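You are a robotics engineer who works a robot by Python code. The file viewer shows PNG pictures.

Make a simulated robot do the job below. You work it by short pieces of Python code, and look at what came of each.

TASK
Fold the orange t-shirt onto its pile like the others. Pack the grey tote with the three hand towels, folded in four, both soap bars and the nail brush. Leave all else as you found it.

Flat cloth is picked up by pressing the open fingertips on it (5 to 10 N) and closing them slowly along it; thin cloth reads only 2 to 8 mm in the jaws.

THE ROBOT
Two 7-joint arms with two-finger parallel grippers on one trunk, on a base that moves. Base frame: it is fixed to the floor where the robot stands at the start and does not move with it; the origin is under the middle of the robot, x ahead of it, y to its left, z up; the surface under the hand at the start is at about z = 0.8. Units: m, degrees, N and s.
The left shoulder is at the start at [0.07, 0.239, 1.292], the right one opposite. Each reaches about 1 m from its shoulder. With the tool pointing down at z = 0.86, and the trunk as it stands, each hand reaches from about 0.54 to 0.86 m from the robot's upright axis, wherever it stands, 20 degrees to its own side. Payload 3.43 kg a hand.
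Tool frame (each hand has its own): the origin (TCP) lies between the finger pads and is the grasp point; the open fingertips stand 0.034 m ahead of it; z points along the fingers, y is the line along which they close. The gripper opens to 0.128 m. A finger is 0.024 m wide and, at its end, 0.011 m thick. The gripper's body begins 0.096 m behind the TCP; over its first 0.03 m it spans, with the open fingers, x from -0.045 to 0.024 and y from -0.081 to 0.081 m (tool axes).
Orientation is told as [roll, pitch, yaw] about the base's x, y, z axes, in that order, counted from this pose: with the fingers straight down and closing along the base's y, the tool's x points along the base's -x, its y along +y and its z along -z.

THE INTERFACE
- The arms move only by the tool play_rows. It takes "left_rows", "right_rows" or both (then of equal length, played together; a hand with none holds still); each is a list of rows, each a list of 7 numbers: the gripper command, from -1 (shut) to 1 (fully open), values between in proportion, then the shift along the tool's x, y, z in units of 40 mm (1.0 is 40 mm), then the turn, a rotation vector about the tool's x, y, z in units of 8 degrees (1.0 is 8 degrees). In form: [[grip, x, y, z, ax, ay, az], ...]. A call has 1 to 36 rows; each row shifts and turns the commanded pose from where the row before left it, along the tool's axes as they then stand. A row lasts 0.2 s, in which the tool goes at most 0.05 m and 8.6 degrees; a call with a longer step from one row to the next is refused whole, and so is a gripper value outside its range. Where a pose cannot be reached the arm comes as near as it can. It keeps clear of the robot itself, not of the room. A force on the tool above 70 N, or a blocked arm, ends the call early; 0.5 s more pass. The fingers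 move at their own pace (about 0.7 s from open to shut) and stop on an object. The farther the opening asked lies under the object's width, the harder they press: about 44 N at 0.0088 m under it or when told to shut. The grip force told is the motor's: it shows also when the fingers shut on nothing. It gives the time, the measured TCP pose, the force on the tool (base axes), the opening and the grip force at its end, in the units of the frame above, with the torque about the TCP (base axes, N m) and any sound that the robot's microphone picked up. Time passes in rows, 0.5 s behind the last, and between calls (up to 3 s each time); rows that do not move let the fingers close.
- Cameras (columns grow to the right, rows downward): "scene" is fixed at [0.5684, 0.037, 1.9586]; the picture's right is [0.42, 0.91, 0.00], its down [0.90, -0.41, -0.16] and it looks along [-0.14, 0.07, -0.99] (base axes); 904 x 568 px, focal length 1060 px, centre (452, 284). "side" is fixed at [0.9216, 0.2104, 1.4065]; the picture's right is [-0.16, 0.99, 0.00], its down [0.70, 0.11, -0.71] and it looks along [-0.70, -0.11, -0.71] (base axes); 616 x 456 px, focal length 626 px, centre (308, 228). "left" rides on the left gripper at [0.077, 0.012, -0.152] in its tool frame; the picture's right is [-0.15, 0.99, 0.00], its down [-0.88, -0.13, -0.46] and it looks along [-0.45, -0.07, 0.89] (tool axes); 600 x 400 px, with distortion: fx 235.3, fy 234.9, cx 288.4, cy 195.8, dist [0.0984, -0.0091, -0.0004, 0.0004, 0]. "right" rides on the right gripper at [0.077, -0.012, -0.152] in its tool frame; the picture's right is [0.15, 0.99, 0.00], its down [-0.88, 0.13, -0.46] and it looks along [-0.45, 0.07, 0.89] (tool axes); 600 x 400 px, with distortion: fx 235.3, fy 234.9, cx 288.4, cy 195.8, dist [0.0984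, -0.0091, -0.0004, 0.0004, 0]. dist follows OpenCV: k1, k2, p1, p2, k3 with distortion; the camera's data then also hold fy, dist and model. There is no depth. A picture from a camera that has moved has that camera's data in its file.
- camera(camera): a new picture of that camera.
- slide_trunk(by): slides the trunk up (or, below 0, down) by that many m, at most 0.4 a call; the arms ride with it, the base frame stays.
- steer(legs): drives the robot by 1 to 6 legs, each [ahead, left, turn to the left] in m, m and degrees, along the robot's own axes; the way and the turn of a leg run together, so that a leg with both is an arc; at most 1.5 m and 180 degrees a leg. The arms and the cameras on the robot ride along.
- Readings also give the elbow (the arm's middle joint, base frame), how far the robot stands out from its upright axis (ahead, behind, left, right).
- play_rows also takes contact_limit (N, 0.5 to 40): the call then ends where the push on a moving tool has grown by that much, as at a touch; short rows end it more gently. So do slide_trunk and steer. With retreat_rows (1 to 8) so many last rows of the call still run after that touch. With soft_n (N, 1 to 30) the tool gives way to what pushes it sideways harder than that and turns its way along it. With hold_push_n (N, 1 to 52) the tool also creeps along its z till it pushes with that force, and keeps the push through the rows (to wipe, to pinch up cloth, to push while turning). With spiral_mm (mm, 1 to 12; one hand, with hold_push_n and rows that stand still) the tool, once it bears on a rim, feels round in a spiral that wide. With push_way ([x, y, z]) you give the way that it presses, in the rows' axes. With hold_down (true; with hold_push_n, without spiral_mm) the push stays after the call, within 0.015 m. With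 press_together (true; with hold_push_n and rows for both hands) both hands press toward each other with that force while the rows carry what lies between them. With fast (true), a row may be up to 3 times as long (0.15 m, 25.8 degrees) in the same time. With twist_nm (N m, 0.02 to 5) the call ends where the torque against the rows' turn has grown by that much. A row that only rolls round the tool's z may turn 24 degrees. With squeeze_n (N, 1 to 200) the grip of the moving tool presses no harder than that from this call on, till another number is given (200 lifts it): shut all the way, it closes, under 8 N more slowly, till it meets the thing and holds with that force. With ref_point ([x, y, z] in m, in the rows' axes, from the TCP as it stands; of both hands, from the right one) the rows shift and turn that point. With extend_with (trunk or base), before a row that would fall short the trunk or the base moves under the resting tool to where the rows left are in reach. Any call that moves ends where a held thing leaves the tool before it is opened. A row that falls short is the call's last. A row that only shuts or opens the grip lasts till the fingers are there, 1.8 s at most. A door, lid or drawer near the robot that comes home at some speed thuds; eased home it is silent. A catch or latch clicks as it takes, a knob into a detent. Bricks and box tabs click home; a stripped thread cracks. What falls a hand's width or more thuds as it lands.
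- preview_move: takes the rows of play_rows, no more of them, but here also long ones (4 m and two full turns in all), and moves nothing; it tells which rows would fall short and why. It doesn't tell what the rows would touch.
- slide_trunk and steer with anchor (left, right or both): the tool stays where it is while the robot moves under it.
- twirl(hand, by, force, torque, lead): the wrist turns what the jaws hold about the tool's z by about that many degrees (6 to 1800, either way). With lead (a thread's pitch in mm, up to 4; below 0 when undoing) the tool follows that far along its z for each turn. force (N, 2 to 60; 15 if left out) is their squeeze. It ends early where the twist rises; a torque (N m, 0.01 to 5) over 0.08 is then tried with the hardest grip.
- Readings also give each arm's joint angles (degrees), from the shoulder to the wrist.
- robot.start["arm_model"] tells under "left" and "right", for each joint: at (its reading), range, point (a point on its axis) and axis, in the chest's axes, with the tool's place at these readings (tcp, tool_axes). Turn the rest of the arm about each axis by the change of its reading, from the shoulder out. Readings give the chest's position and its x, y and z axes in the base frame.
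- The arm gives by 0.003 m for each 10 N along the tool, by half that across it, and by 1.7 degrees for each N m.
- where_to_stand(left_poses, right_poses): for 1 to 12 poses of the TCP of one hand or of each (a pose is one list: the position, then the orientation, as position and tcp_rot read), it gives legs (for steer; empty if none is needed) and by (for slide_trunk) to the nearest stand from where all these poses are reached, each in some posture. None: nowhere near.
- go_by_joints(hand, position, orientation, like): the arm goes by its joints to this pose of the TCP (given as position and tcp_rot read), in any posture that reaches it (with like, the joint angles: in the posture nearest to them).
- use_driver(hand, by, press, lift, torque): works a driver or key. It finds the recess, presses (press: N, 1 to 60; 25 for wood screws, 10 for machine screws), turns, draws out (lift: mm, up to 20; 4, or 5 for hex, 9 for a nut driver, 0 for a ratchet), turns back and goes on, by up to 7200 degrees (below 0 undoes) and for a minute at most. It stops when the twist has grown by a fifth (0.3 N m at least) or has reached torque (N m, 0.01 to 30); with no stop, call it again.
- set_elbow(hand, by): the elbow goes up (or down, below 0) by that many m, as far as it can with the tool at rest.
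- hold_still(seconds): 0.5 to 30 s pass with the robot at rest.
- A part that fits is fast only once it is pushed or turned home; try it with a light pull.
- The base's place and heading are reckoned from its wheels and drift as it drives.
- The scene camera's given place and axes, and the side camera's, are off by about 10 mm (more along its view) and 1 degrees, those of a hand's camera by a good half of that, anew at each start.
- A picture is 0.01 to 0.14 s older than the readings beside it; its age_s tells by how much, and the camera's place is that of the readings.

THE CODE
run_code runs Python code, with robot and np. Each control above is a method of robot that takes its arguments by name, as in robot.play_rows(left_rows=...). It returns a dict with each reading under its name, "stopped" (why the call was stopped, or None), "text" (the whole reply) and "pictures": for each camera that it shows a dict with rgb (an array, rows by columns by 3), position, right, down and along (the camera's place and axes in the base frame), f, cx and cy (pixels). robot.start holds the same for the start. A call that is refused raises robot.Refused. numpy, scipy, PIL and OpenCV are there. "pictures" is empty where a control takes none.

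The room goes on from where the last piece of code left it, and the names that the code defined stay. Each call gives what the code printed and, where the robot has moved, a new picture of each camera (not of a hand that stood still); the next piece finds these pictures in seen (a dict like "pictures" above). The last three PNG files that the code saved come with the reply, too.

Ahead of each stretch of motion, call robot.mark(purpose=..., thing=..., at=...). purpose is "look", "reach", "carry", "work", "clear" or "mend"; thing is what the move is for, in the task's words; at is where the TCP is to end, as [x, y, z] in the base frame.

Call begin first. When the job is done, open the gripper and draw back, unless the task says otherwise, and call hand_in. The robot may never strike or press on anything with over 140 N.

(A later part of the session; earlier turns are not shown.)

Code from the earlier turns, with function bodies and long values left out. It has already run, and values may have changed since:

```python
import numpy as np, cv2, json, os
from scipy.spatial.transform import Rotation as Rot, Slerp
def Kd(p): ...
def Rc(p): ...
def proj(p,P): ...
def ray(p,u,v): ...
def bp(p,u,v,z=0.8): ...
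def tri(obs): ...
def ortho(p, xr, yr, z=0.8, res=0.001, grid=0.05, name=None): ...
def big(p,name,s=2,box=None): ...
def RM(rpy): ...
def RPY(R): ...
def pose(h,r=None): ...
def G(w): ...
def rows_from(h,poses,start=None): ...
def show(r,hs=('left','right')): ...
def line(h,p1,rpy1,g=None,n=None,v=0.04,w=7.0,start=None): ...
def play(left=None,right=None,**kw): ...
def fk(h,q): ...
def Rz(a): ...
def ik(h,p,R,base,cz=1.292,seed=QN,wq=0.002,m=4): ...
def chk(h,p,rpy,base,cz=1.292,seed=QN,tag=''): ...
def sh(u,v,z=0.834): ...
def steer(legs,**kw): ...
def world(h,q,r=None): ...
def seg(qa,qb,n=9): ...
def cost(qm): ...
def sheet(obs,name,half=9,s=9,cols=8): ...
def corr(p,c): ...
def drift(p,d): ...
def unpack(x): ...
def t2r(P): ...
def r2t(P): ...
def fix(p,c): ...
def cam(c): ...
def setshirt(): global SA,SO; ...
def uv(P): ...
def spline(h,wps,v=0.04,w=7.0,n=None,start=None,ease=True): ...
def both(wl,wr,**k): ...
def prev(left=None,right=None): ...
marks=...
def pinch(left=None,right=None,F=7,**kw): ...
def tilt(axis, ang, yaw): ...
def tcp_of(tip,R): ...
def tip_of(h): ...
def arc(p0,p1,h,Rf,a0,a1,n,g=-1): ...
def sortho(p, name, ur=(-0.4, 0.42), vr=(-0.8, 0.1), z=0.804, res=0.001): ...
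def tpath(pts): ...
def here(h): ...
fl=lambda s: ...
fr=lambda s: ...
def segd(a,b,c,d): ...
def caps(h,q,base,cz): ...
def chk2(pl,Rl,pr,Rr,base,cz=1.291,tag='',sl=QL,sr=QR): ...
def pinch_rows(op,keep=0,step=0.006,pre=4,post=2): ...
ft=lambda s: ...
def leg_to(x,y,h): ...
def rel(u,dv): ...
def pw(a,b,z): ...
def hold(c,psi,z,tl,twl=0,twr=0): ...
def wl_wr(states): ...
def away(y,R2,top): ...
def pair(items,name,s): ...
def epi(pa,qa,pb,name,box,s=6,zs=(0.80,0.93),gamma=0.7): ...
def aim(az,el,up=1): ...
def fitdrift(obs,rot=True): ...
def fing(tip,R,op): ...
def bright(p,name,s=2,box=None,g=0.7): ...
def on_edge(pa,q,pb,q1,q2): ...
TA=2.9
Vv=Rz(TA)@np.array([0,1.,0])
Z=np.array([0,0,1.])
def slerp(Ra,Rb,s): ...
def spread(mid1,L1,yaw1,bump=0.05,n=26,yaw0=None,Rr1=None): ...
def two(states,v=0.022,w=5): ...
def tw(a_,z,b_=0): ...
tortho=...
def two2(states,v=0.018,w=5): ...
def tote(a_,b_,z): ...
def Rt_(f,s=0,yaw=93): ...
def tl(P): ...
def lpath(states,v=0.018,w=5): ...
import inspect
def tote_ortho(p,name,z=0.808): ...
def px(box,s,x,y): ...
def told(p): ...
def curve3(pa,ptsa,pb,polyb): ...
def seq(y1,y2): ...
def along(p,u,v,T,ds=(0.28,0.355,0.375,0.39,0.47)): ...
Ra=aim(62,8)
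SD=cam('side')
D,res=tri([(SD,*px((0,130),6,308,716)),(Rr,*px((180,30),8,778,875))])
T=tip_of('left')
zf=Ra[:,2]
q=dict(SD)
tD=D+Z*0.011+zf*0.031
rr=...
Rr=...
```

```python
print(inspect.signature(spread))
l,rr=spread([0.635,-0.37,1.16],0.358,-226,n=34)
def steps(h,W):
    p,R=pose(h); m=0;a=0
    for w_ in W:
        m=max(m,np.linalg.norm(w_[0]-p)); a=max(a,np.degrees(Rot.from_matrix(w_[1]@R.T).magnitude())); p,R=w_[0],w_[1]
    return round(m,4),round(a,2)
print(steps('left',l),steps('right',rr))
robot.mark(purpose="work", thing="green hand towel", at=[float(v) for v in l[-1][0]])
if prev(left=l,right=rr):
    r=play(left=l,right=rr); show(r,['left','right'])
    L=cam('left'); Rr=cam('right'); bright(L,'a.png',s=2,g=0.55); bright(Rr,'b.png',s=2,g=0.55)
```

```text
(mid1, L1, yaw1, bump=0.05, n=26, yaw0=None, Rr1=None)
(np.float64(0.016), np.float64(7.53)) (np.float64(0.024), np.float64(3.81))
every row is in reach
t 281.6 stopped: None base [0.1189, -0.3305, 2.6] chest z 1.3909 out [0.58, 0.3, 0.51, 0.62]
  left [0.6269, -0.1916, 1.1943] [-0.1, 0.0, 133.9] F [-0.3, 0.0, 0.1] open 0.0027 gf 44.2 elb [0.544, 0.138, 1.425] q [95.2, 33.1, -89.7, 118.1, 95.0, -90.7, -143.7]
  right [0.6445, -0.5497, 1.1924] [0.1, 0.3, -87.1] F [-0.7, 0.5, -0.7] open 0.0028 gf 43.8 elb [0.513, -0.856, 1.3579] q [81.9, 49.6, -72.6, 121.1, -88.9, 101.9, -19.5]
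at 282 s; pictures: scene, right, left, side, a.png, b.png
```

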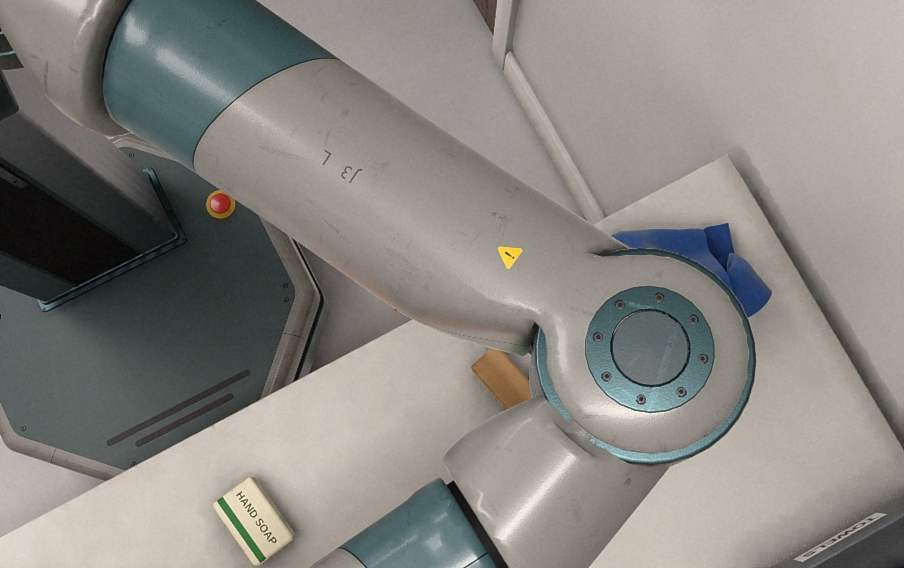

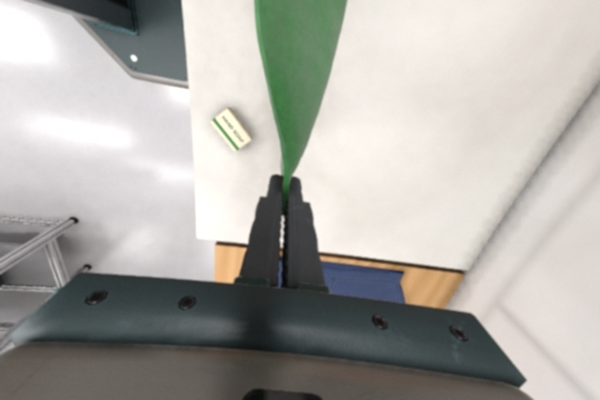

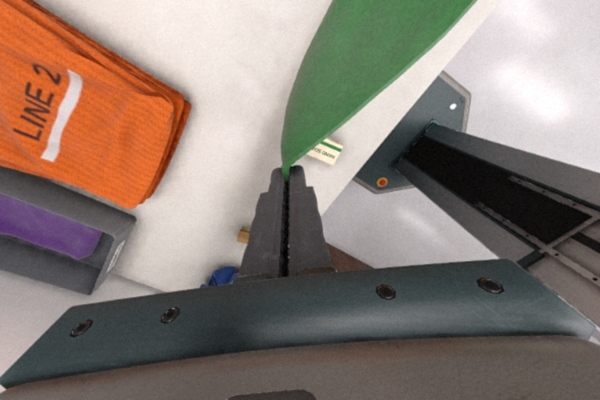

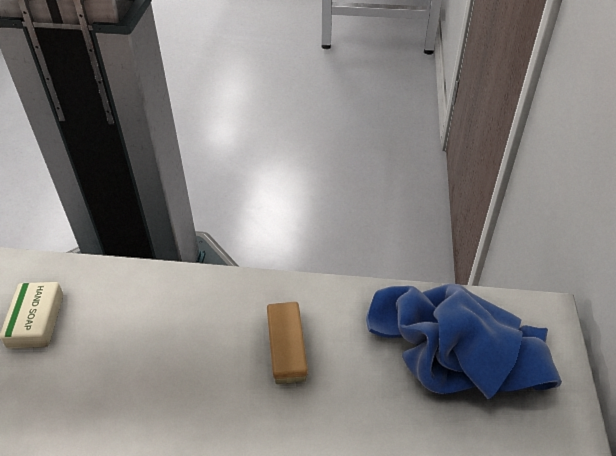

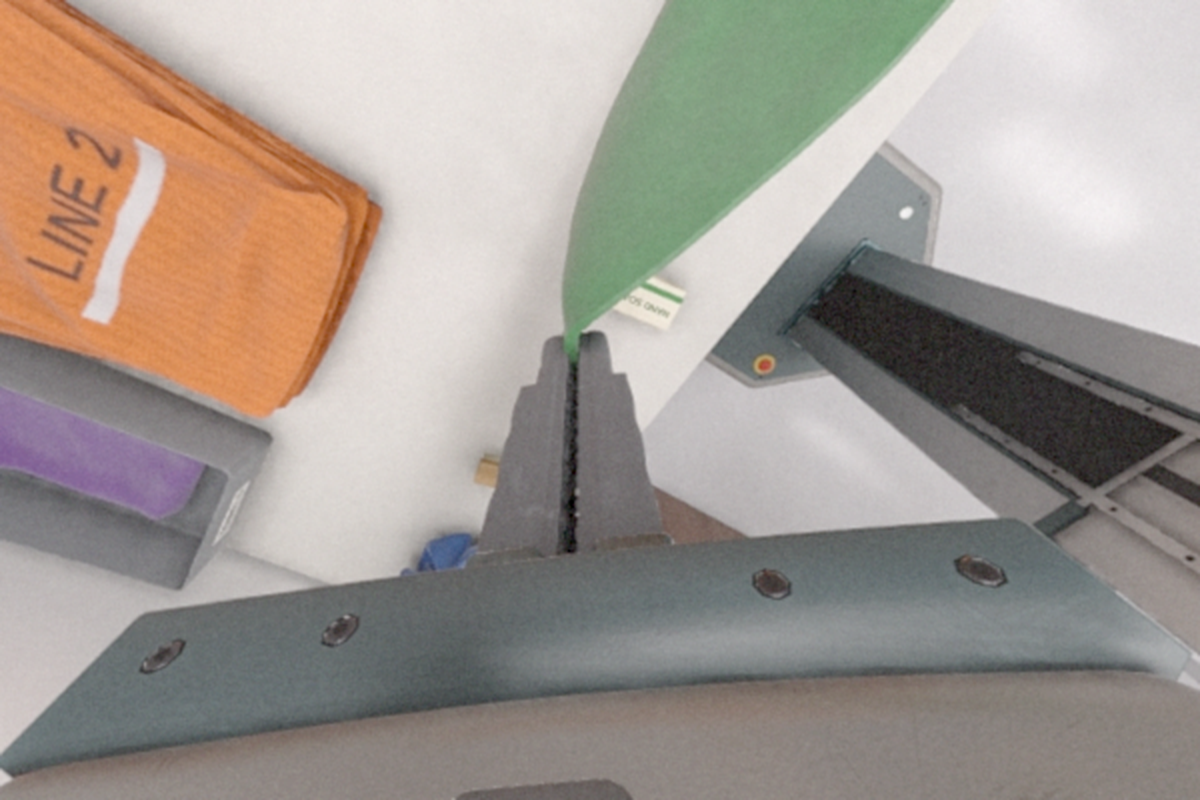

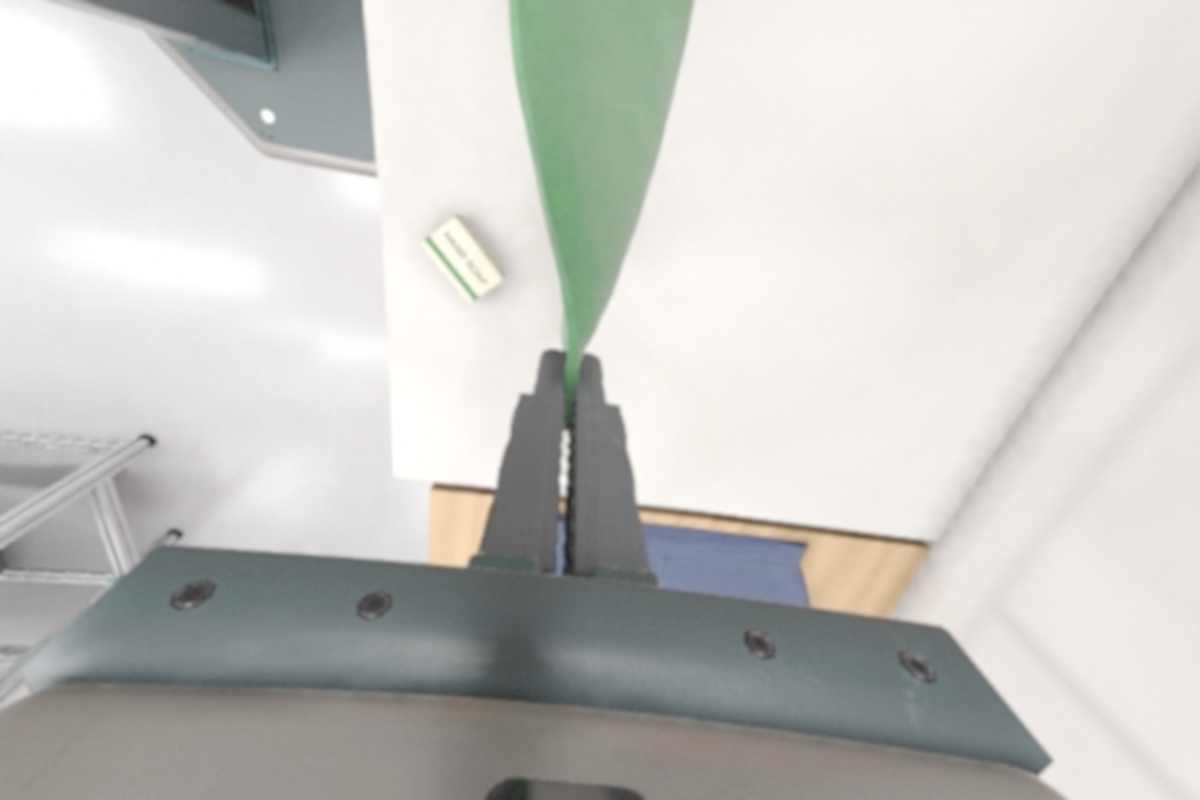

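```python
def two3(states,v=0.022,w=5):
    wl=[];wr=[]
    for tl_,tr_,ln,yl,op in states:
        Rl=tilt(Vv,-ln,yl); R=tilt(Vv,-ln,TA-90); wl.append((tcp_of(tl_,Rl),Rl,op)); wr.append((tcp_of(tr_,R),R,op))
    return both(wl,wr,v=v,w=w)
st=[(0.01,1.085,0.366,0,-232),(0.05,1.064,0.368,-4,-232),(0.105,1.052,0.368,-8,-228),(0.17,0.99,0.368,-8,-224),(0.225,0.925,0.368,0,-224)]
l,rr=two3([(tw(a_,z_+0.008,L_/2),tw(a_,z_,-L_/2),ln,yl,None) for a_,z_,L_,ln,yl in st])
print(len(l))
robot.mark(purpose="work", thing="green hand towel", at=[float(v) for v in l[-1][0]])
if prev(left=l,right=rr):
    r=play(left=l,right=rr); show(r,['left','right'])
    L=cam('left'); Rr=cam('right'); _=tortho(L,'a.png'); _=tortho(Rr,'b.png')
```

```text
18
left hand would fall short: row 11, 12, 13, 14, 15, 16, 17, 18 (row 11: joint 7 at its end (1 is at the shoulder); short by 0.004 m and 0.0 degrees; another posture of the arm reaches the last pose; with extend_with the robot looks for a place from which the rows are in reach)
at 282 s; pictures: scene, side
```

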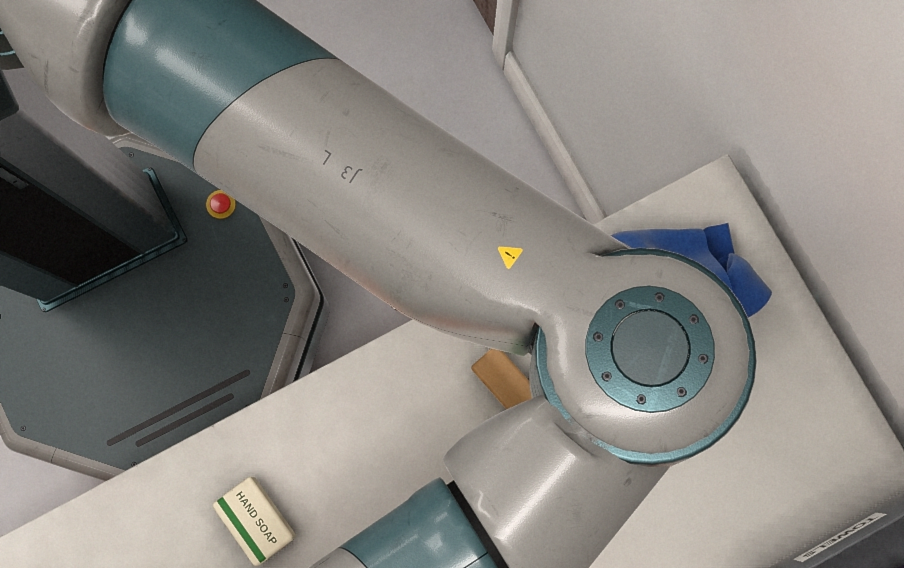

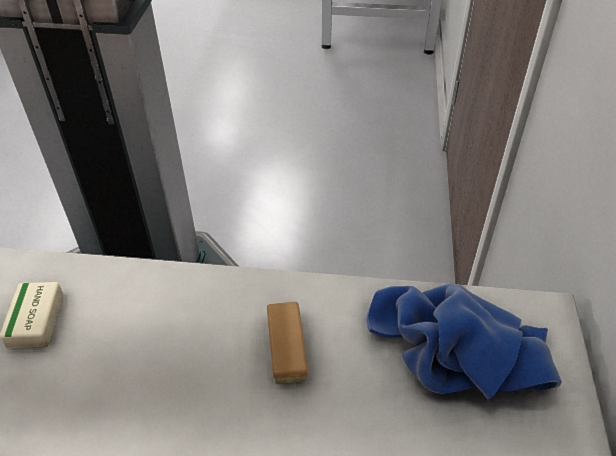

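```python
ok=False
for ys,lns in [((-228,-226,-220,-214,-212),(0,-2,-4,-3,2)),((-226,-222,-214,-208,-204),(0,-2,-4,-3,2)),((-222,-216,-208,-200,-196),(0,-2,-4,-3,2))]:
    l,rr=two3([(tw(a_,z_+0.008,L_/2),tw(a_,z_,-L_/2),ln,yl,None) for (a_,z_,L_,_,_),yl,ln in zip(st,ys,lns)])
    print(ys)
    if prev(left=l,right=rr): ok=True; break
if ok:
    r=play(left=l,right=rr); show(r,['left','right'])
    L=cam('left'); Rr=cam('right'); _=tortho(L,'a.png'); _=tortho(Rr,'b.png')
```

```text
(-228, -226, -220, -214, -212)
every row is in reach
t 286.5 stopped: None base [0.1189, -0.3305, 2.6] chest z 1.391 out [0.81, 0.3, 0.42, 0.5]
  left [0.8488, -0.1748, 0.9659] [-1.0, 1.6, 147.6] F [-0.2, -0.3, 0.1] open 0.0027 gf 43.8 elb [0.58, 0.031, 1.293] q [76.9, 17.6, -95.9, 63.2, 81.5, -74.0, -167.4]
  right [0.8683, -0.5434, 0.959] [2.0, -0.2, -87.1] F [-0.8, -0.1, 0.2] open 0.0028 gf 44.2 elb [0.574, -0.725, 1.256] q [69.0, 28.7, -80.2, 65.0, -108.0, 80.1, -54.2]
at 287 s; pictures: scene, right, left, side, a.png, b.png
```

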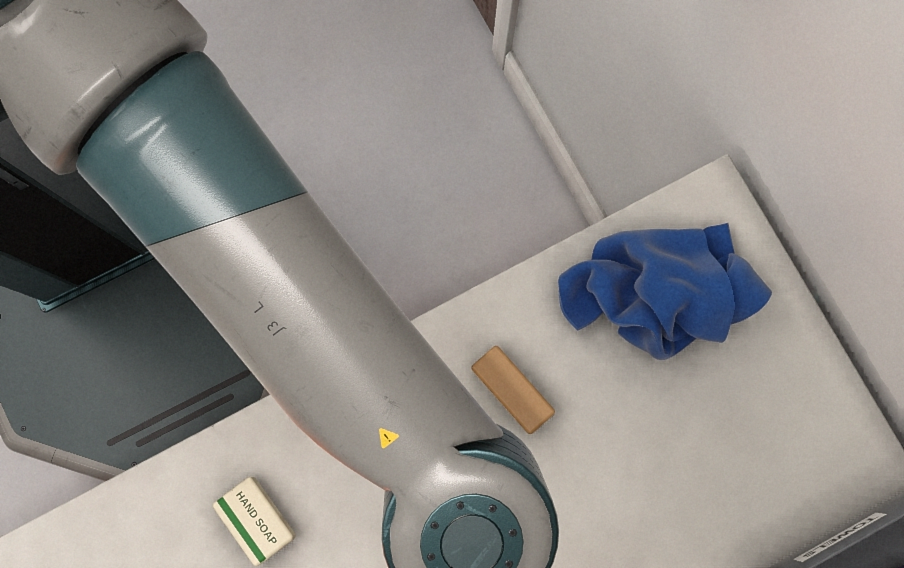

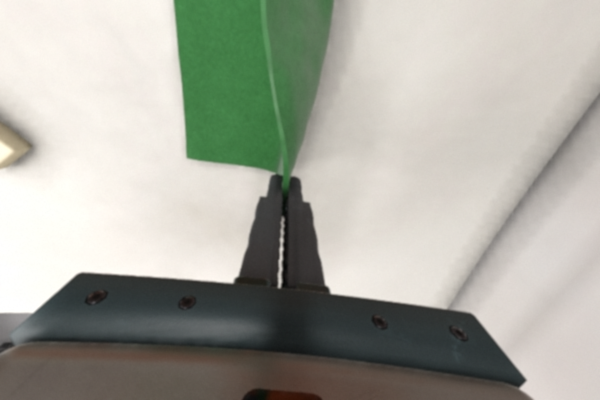

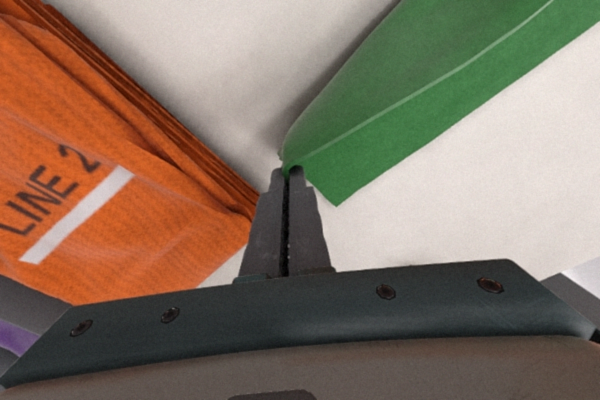

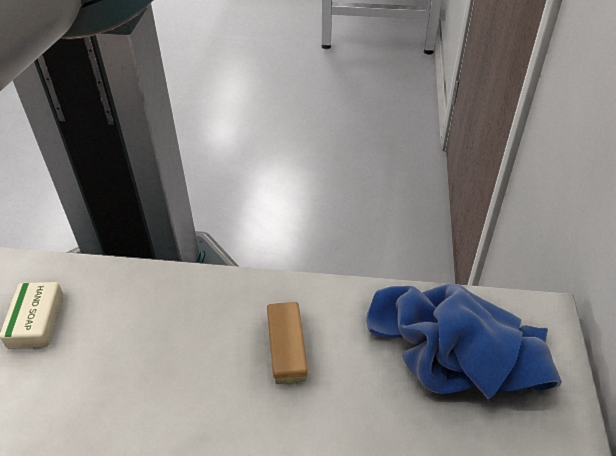

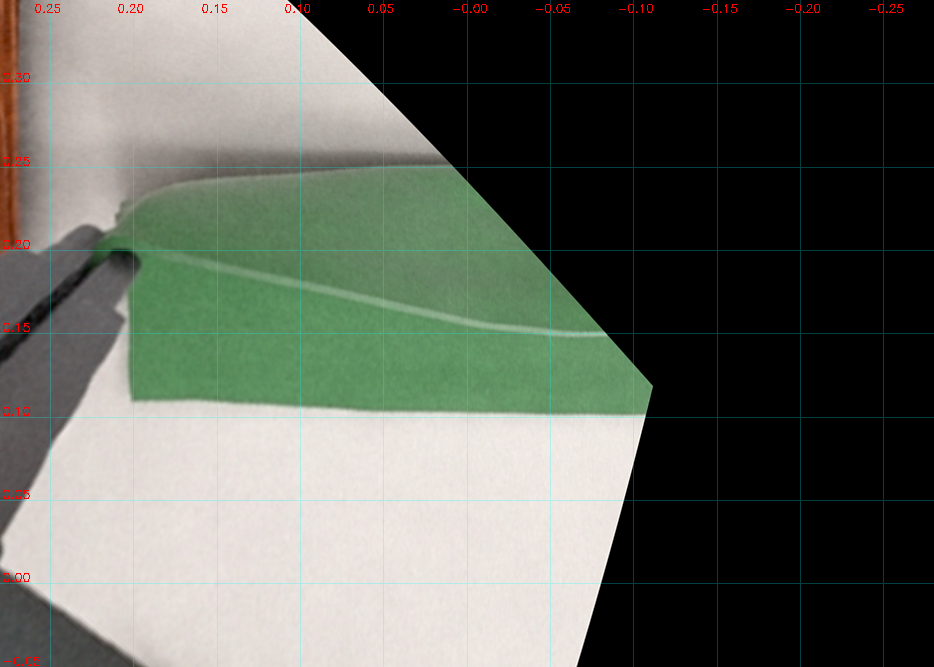

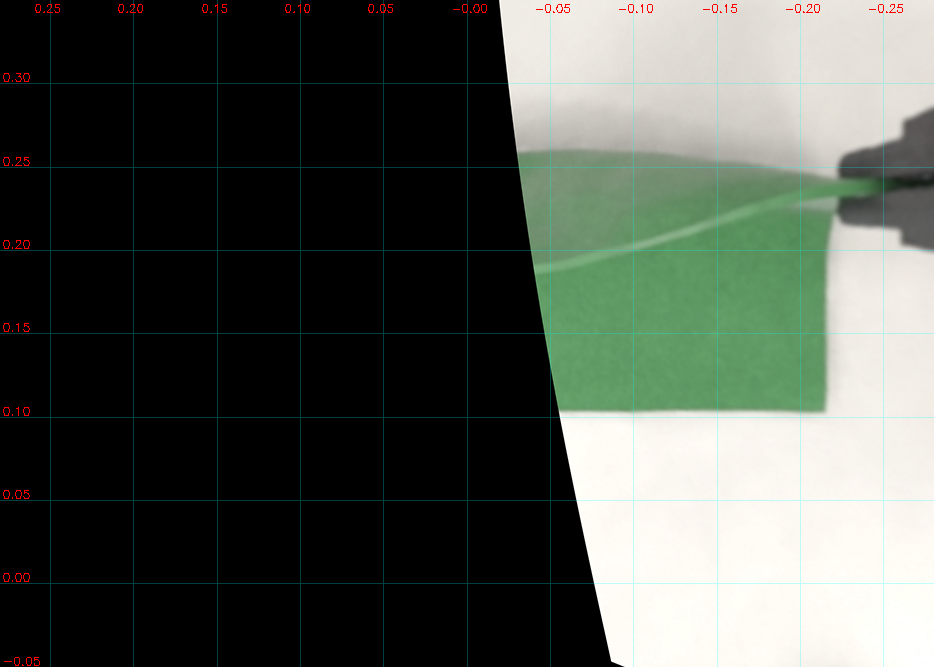

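```python
ok=False
for ys in [(-222,-244,-262),(-218,-238,-256),(-215,-232,-248),(-212,-225,-240)]:
    l,rr=two3([(tw(0.214,0.924,0.180),tw(0.214,0.918,-0.194),8,ys[0],None),(tw(0.163,0.880,0.177),tw(0.166,0.875,-0.201),23,ys[1],None),(tw(0.129,0.822,0.177),tw(0.133,0.823,-0.202),32,ys[2],None)],v=0.018,w=5.5)
    print(ys,len(l))
    if prev(left=l,right=rr): ok=True; yl_end=ys[2]; break
robot.mark(purpose="work", thing="green hand towel", at=[float(v) for v in l[-1][0]])
if ok:
    r=play(left=l,right=rr); show(r,['left','right'])
    L=cam('left'); Rr=cam('right'); _=tortho(L,'a.png',z=0.808); _=tortho(Rr,'b.png',z=0.808)
```

```text
(-222, -244, -262) 13
every row is in reach
t 290.5 stopped: None base [0.1189, -0.3305, 2.6] chest z 1.3907 out [0.66, 0.3, 0.47, 0.6]
  left [0.7369, -0.189, 0.8513] [-31.9, 2.6, 97.5] F [-0.3, -0.7, 1.6] open 0.0027 gf 43.4 elb [0.5421, 0.082, 1.235] q [69.3, 24.5, -116.5, 97.7, 26.3, -62.7, -161.1]
  right [0.7598, -0.5655, 0.8519] [32.0, 0.1, -87.3] F [0.5, 1.7, 3.0] open 0.0028 gf 43.8 elb [0.455, -0.834, 1.176] q [47.9, 45.2, -84.0, 99.9, -156.4, 58.2, -17.5]
at 291 s; pictures: scene, right, left, side, a.png, b.png
```

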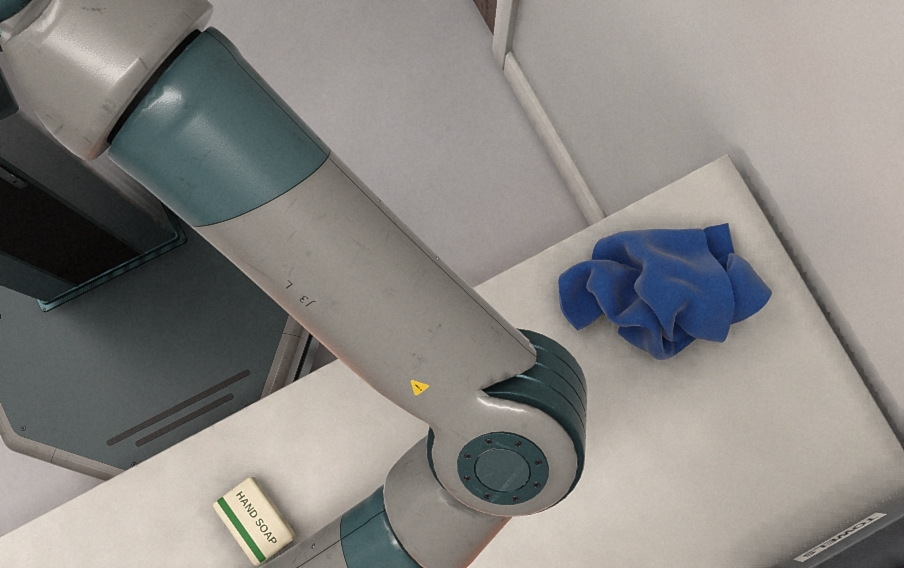

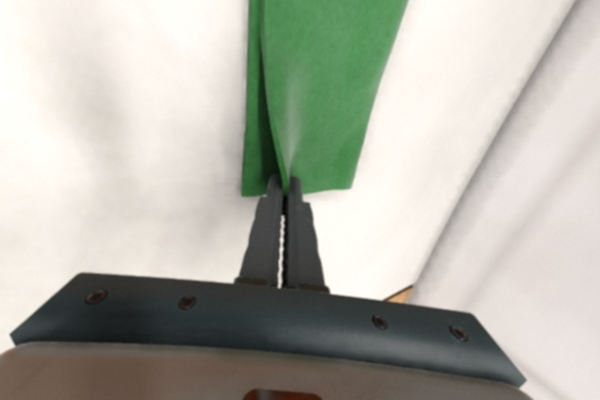

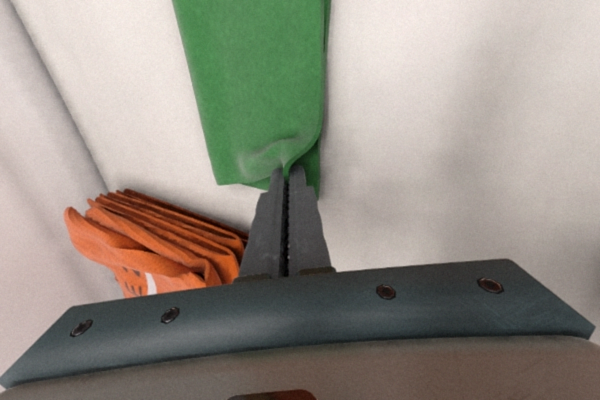

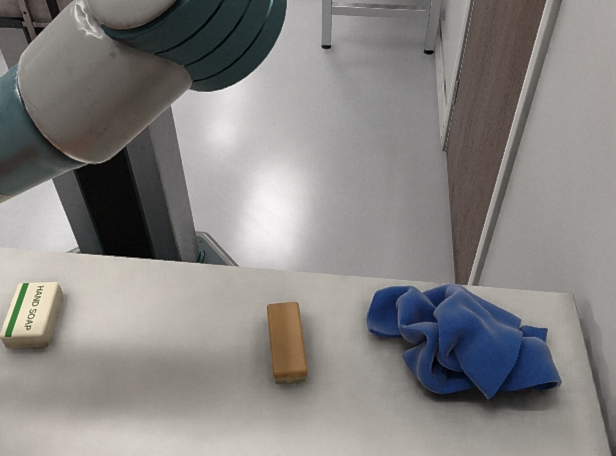

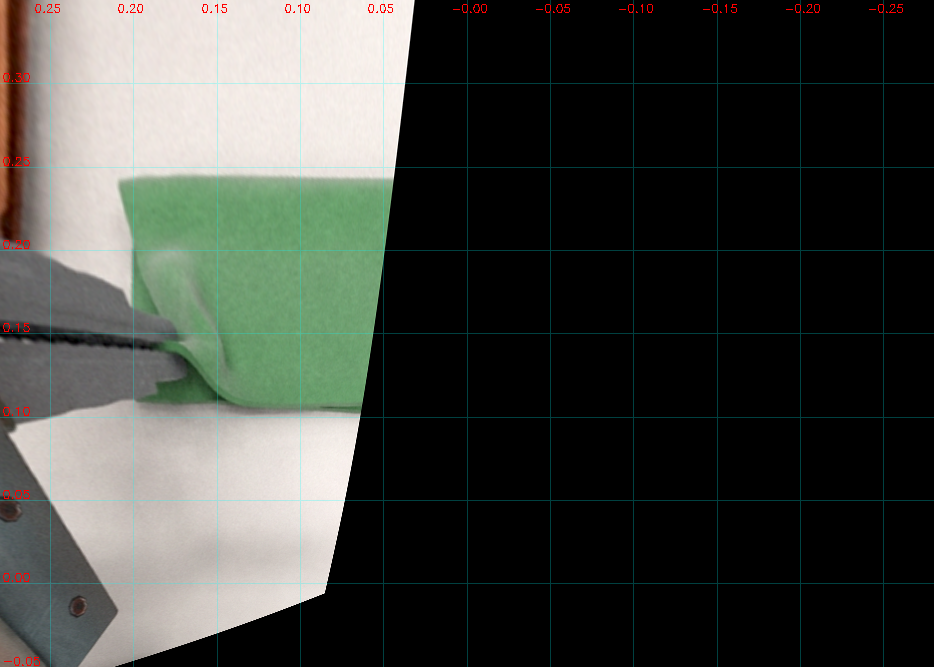

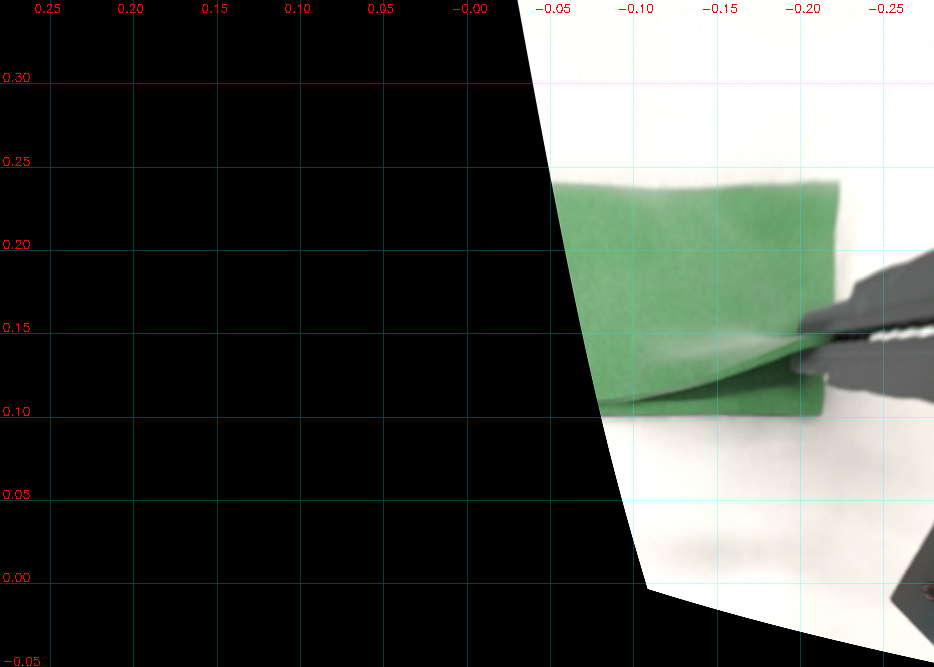

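```python
Rl=tilt(Vv,-32,yl_end); R_=tilt(Vv,-32,TA-90)
robot.mark(purpose="clear", thing="green hand towel", at=[float(v) for v in tcp_of(tw(0.075,0.88,0.18),Rl)])
l=tpath([here('left'),(tw(0.129,0.822,0.177),Rl,0.018,2),(tw(0.112,0.826,0.180),Rl,0.020,2),(tw(0.088,0.842,0.182),Rl,0.022,2),(tw(0.082,0.895,0.175),tilt(Vv,-24,yl_end+14),0.03,3)])
rr=tpath([here('right'),(tw(0.133,0.823,-0.202),R_,0.018,2),(tw(0.116,0.827,-0.204),R_,0.020,2),(tw(0.092,0.843,-0.206),R_,0.022,2),(tw(0.078,0.895,-0.215),tilt(Vv,-22,TA-85),0.03,3)])
if prev(left=l,right=rr):
    r=play(left=l,right=rr); show(r,['left','right'])
    L=cam('left'); Rr=cam('right'); _=tortho(L,'a.png',z=0.808); _=tortho(Rr,'b.png',z=0.808)
```

```text
every row is in reach
t 292.9 stopped: None base [0.1188, -0.3305, 2.6] chest z 1.3908 out [0.62, 0.3, 0.5, 0.63]
  left [0.6938, -0.192, 0.9262] [-22.9, 7.8, 110.7] F [-0.9, -0.3, 0.8] open 0.0295 gf 0.2 elb [0.541, 0.112, 1.272] q [73.9, 29.0, -110.2, 110.5, 39.8, -71.3, -153.1]
  right [0.711, -0.5807, 0.9271] [21.9, -2.1, -82.2] F [0.8, 0.8, 1.3] open 0.0298 gf 0.2 elb [0.457, -0.869, 1.232] q [56.3, 51.8, -85.2, 112.7, -139.0, 69.0, -26.7]
at 293 s; pictures: scene, right, left, side, a.png, b.png
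```

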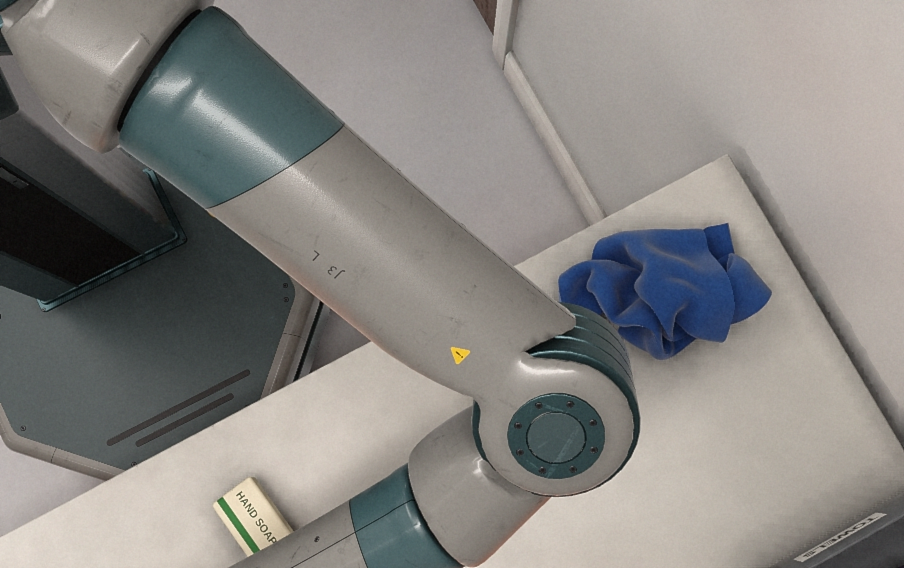

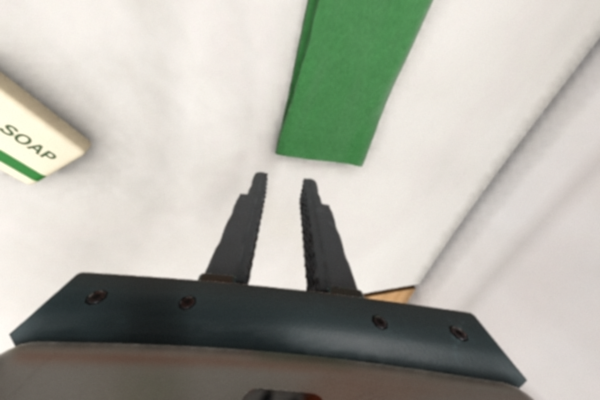

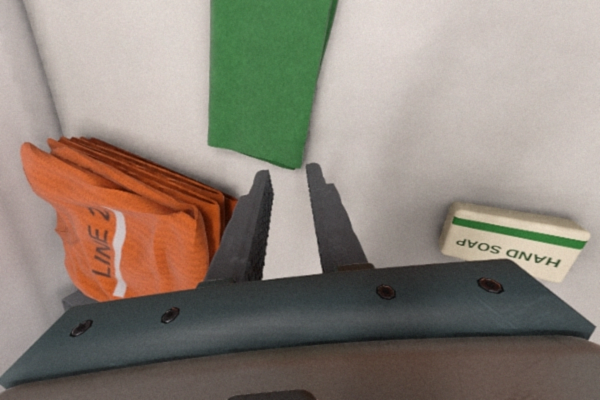

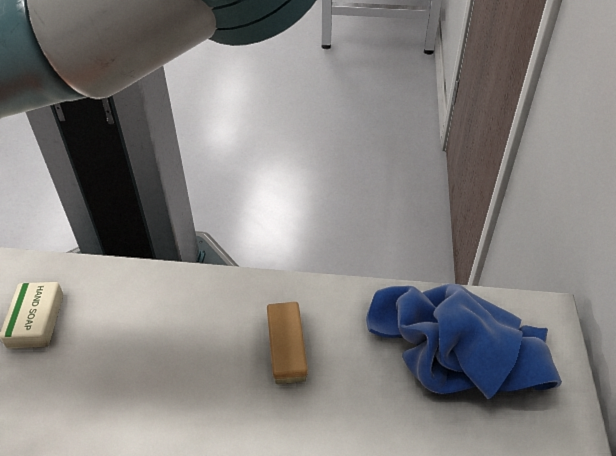

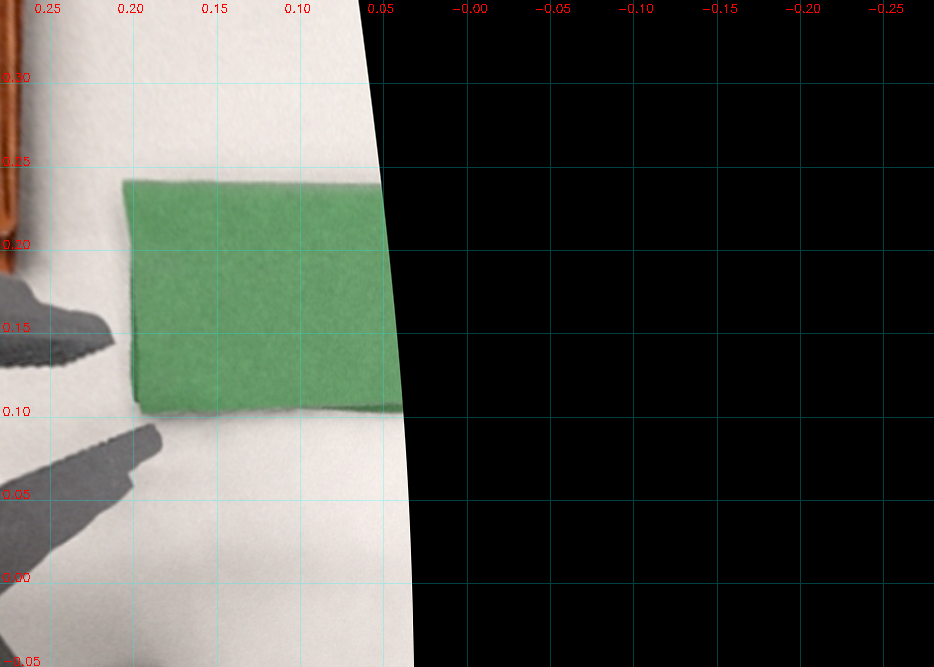

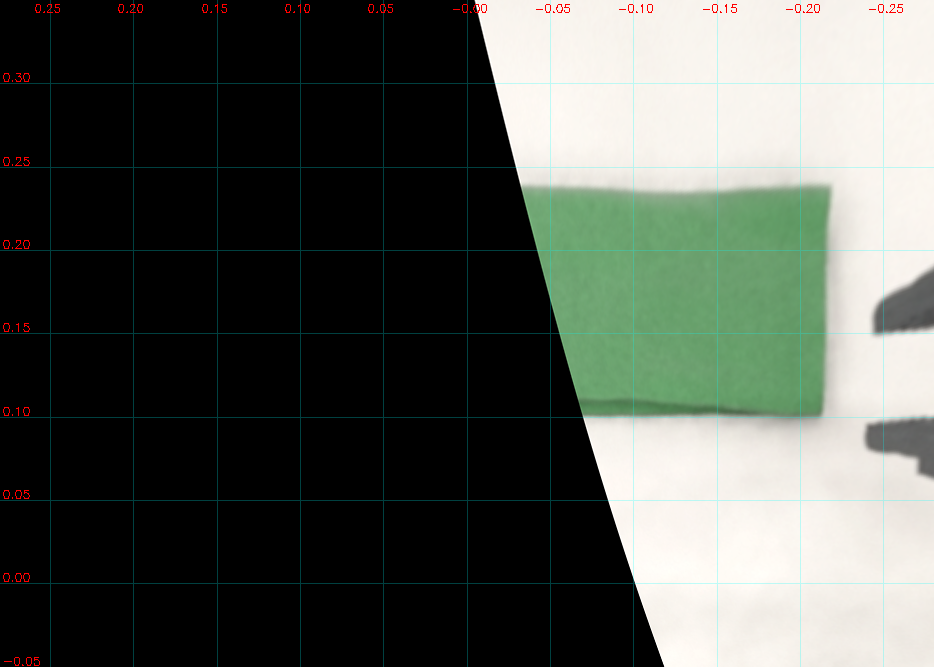

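```python
cG=tw(0.171,0.812,-0.007); Rp=RM([0,0,TA+0.5])
t0=tip_of('left'); y0=yl_end+14; y1=TA+0.5; N=18; l=[]
from scipy.interpolate import PchipInterpolator
fP=PchipInterpolator([0,0.45,0.8,1],np.array([t0,0.45*t0+0.55*cG+Z*0.05,cG+Z*0.035,cG]))
for t in np.linspace(0,1,N+1)[1:]:
    s=min(t/0.85,1); s=s-0.6*np.sin(2*np.pi*s)/(2*np.pi)
    R=tilt(Vv,-24*max(0,1-t/0.6),y0+(y1-y0)*s); l.append((tcp_of(fP(t),R),R,G(0.03+0.034*min(1,t/0.7))))
Rk=tilt(Vv,-10,TA-60); rr=spline('right',[(tcp_of(tw(0.02,1.02,-0.30),Rk),Rk,0.06)],n=12); rr+= [rr[-1]]*(N-12)
print(steps('left',l),steps('right',rr))
robot.mark(purpose="reach", thing="green hand towel", at=[float(v) for v in l[-1][0]])
if prev(left=l,right=rr):
    r=play(left=l,right=rr,fast=True); show(r,['left','right'])
    L=cam('left'); _=tortho(L,'a.png',z=0.808); print(tip_of('left')-cG)
```

```text
(np.float64(0.0215), np.float64(26.29)) (np.float64(0.0157), np.float64(2.68))
every row is in reach
Traceback (most recent call last):
  File "code106", line 12, in <module>
    r=play(left=l,right=rr,fast=True); show(r,['left','right'])
  File "code4", line 10, in play
    r=robot.play_rows(**a,**kw); S['last']=r
Refused: row 8 steps farther than a row can; nothing moved
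at 293 s; pictures: scene, side
```

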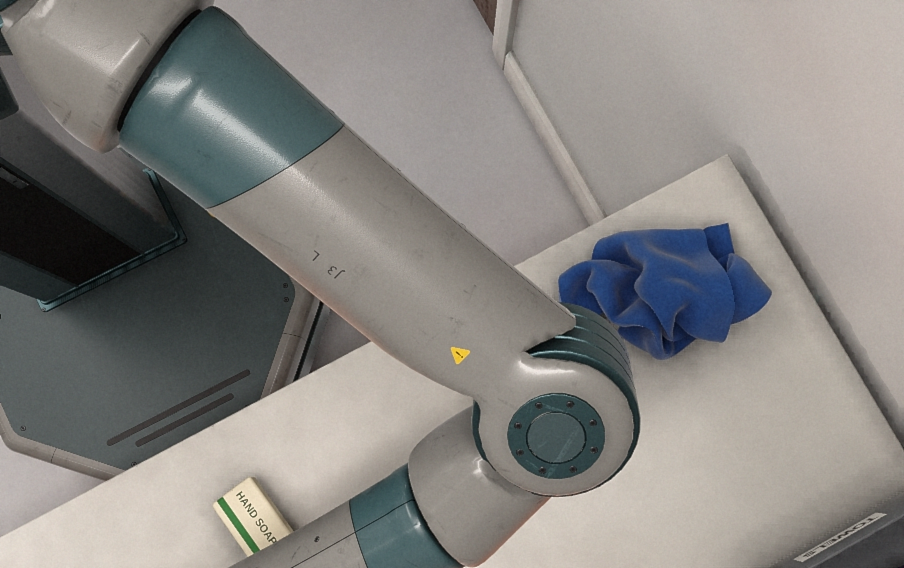

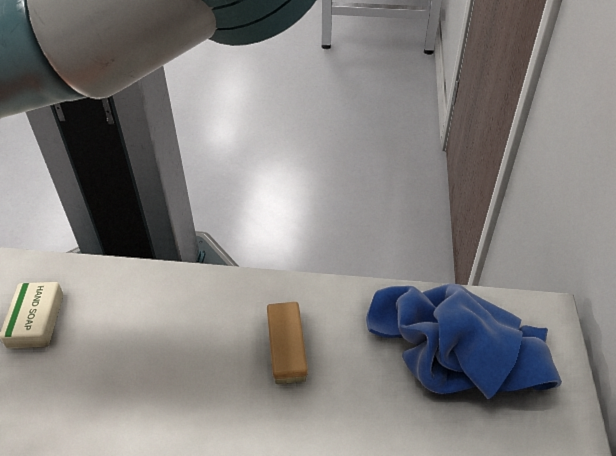

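```python
N=21; l=[]
for t in np.linspace(0,1,N+1)[1:]:
    s=min(t/0.85,1); s=s-0.45*np.sin(2*np.pi*s)/(2*np.pi)
    R=tilt(Vv,-24*max(0,1-t/0.6),y0+(y1-y0)*s); l.append((tcp_of(fP(t),R),R,G(0.03+0.034*min(1,t/0.7))))
rr=spline('right',[(tcp_of(tw(0.02,1.02,-0.30),Rk),Rk,0.06)],n=12); rr+= [rr[-1]]*(N-12)
print(steps('left',l),steps('right',rr))
r=play(left=l,right=rr,fast=True); show(r,['left','right'])
L=cam('left'); _=tortho(L,'a.png',z=0.808); print(tip_of('left')-cG)
```

```text
(np.float64(0.0184), np.float64(20.41)) (np.float64(0.0157), np.float64(2.68))
t 298.3 stopped: None base [0.1189, -0.3305, 2.6] chest z 1.3908 out [0.74, 0.3, 0.31, 0.7]
  left [0.8062, -0.3693, 0.8454] [0.2, 0.2, 3.1] F [0.3, 0.0, 0.3] open 0.0643 gf 0.0 elb [0.528, -0.187, 1.1629] q [53.8, -12.2, -54.6, 34.4, 36.3, -81.2, 39.8]
  right [0.6644, -0.6704, 1.0526] [8.9, -4.9, -57.7] F [-0.3, 0.9, 0.4] open 0.0608 gf 0.0 elb [0.409, -0.934, 1.328] q [70.7, 66.2, -83.4, 120.5, -110.9, 78.4, -64.4]
[-0.0001 -0.0008 -0.0006]
at 298 s; pictures: scene, right, left, side, a.png
```

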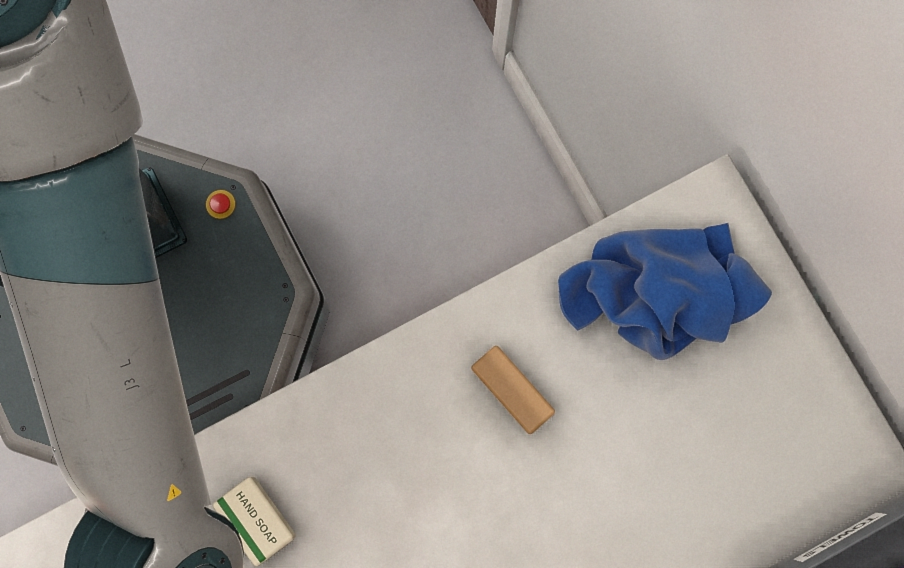

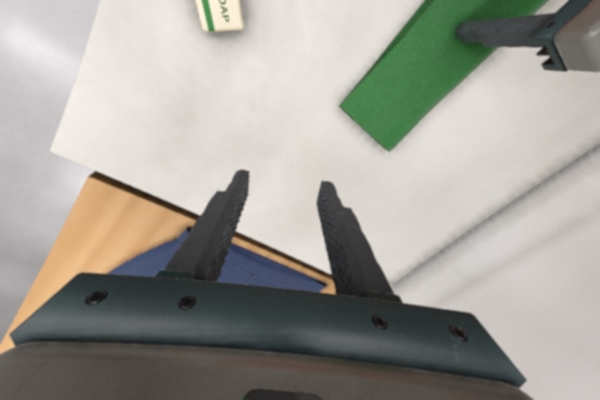

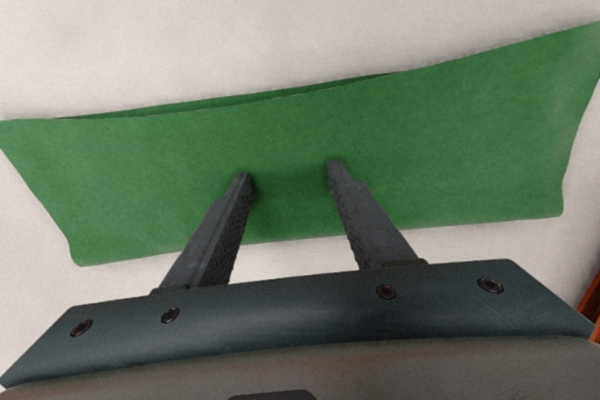

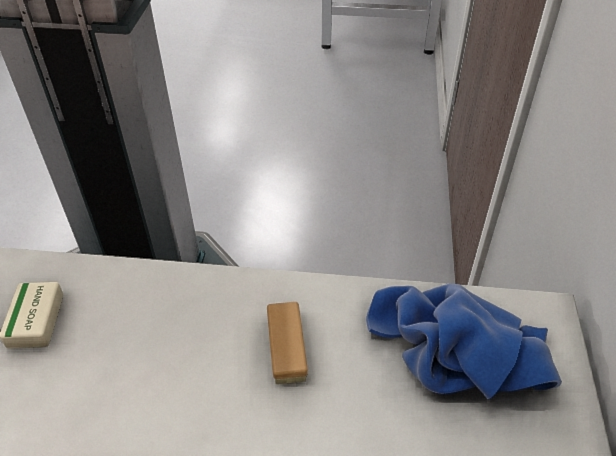

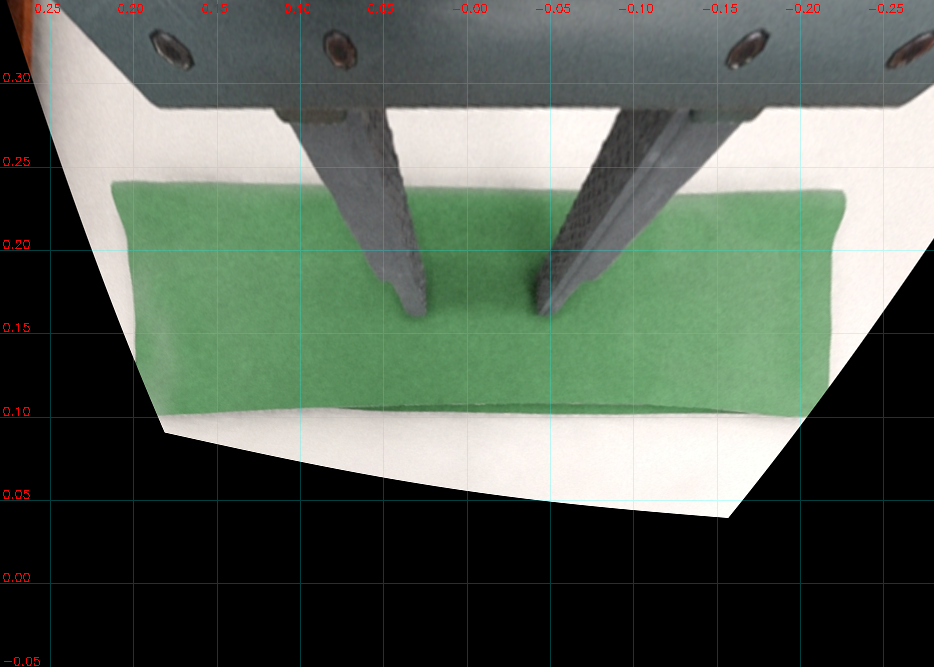

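```python
robot.mark(purpose="work", thing="green hand towel", at=[float(v) for v in tcp_of(cG-Z*0.007,Rp)])
r=pinch(left=pinch_rows(0.064,0.05,step=0.008,pre=5),F=10); show(r,['left'])
L=cam('left'); bright(L,'a.png',s=2,g=0.55)
```

```text
t 301.6 stopped: None base [0.1189, -0.3305, 2.6] chest z 1.3908 out [0.74, 0.3, 0.31, 0.7]
  left [0.8074, -0.3689, 0.8412] [0.1, -0.4, 3.2] F [0.2, -0.5, 9.9] open 0.0092 gf 44.4 elb [0.527, -0.189, 1.162] q [53.7, -12.6, -54.5, 33.3, 35.7, -79.8, 39.6]
at 302 s; pictures: scene, left, side, a.png
```

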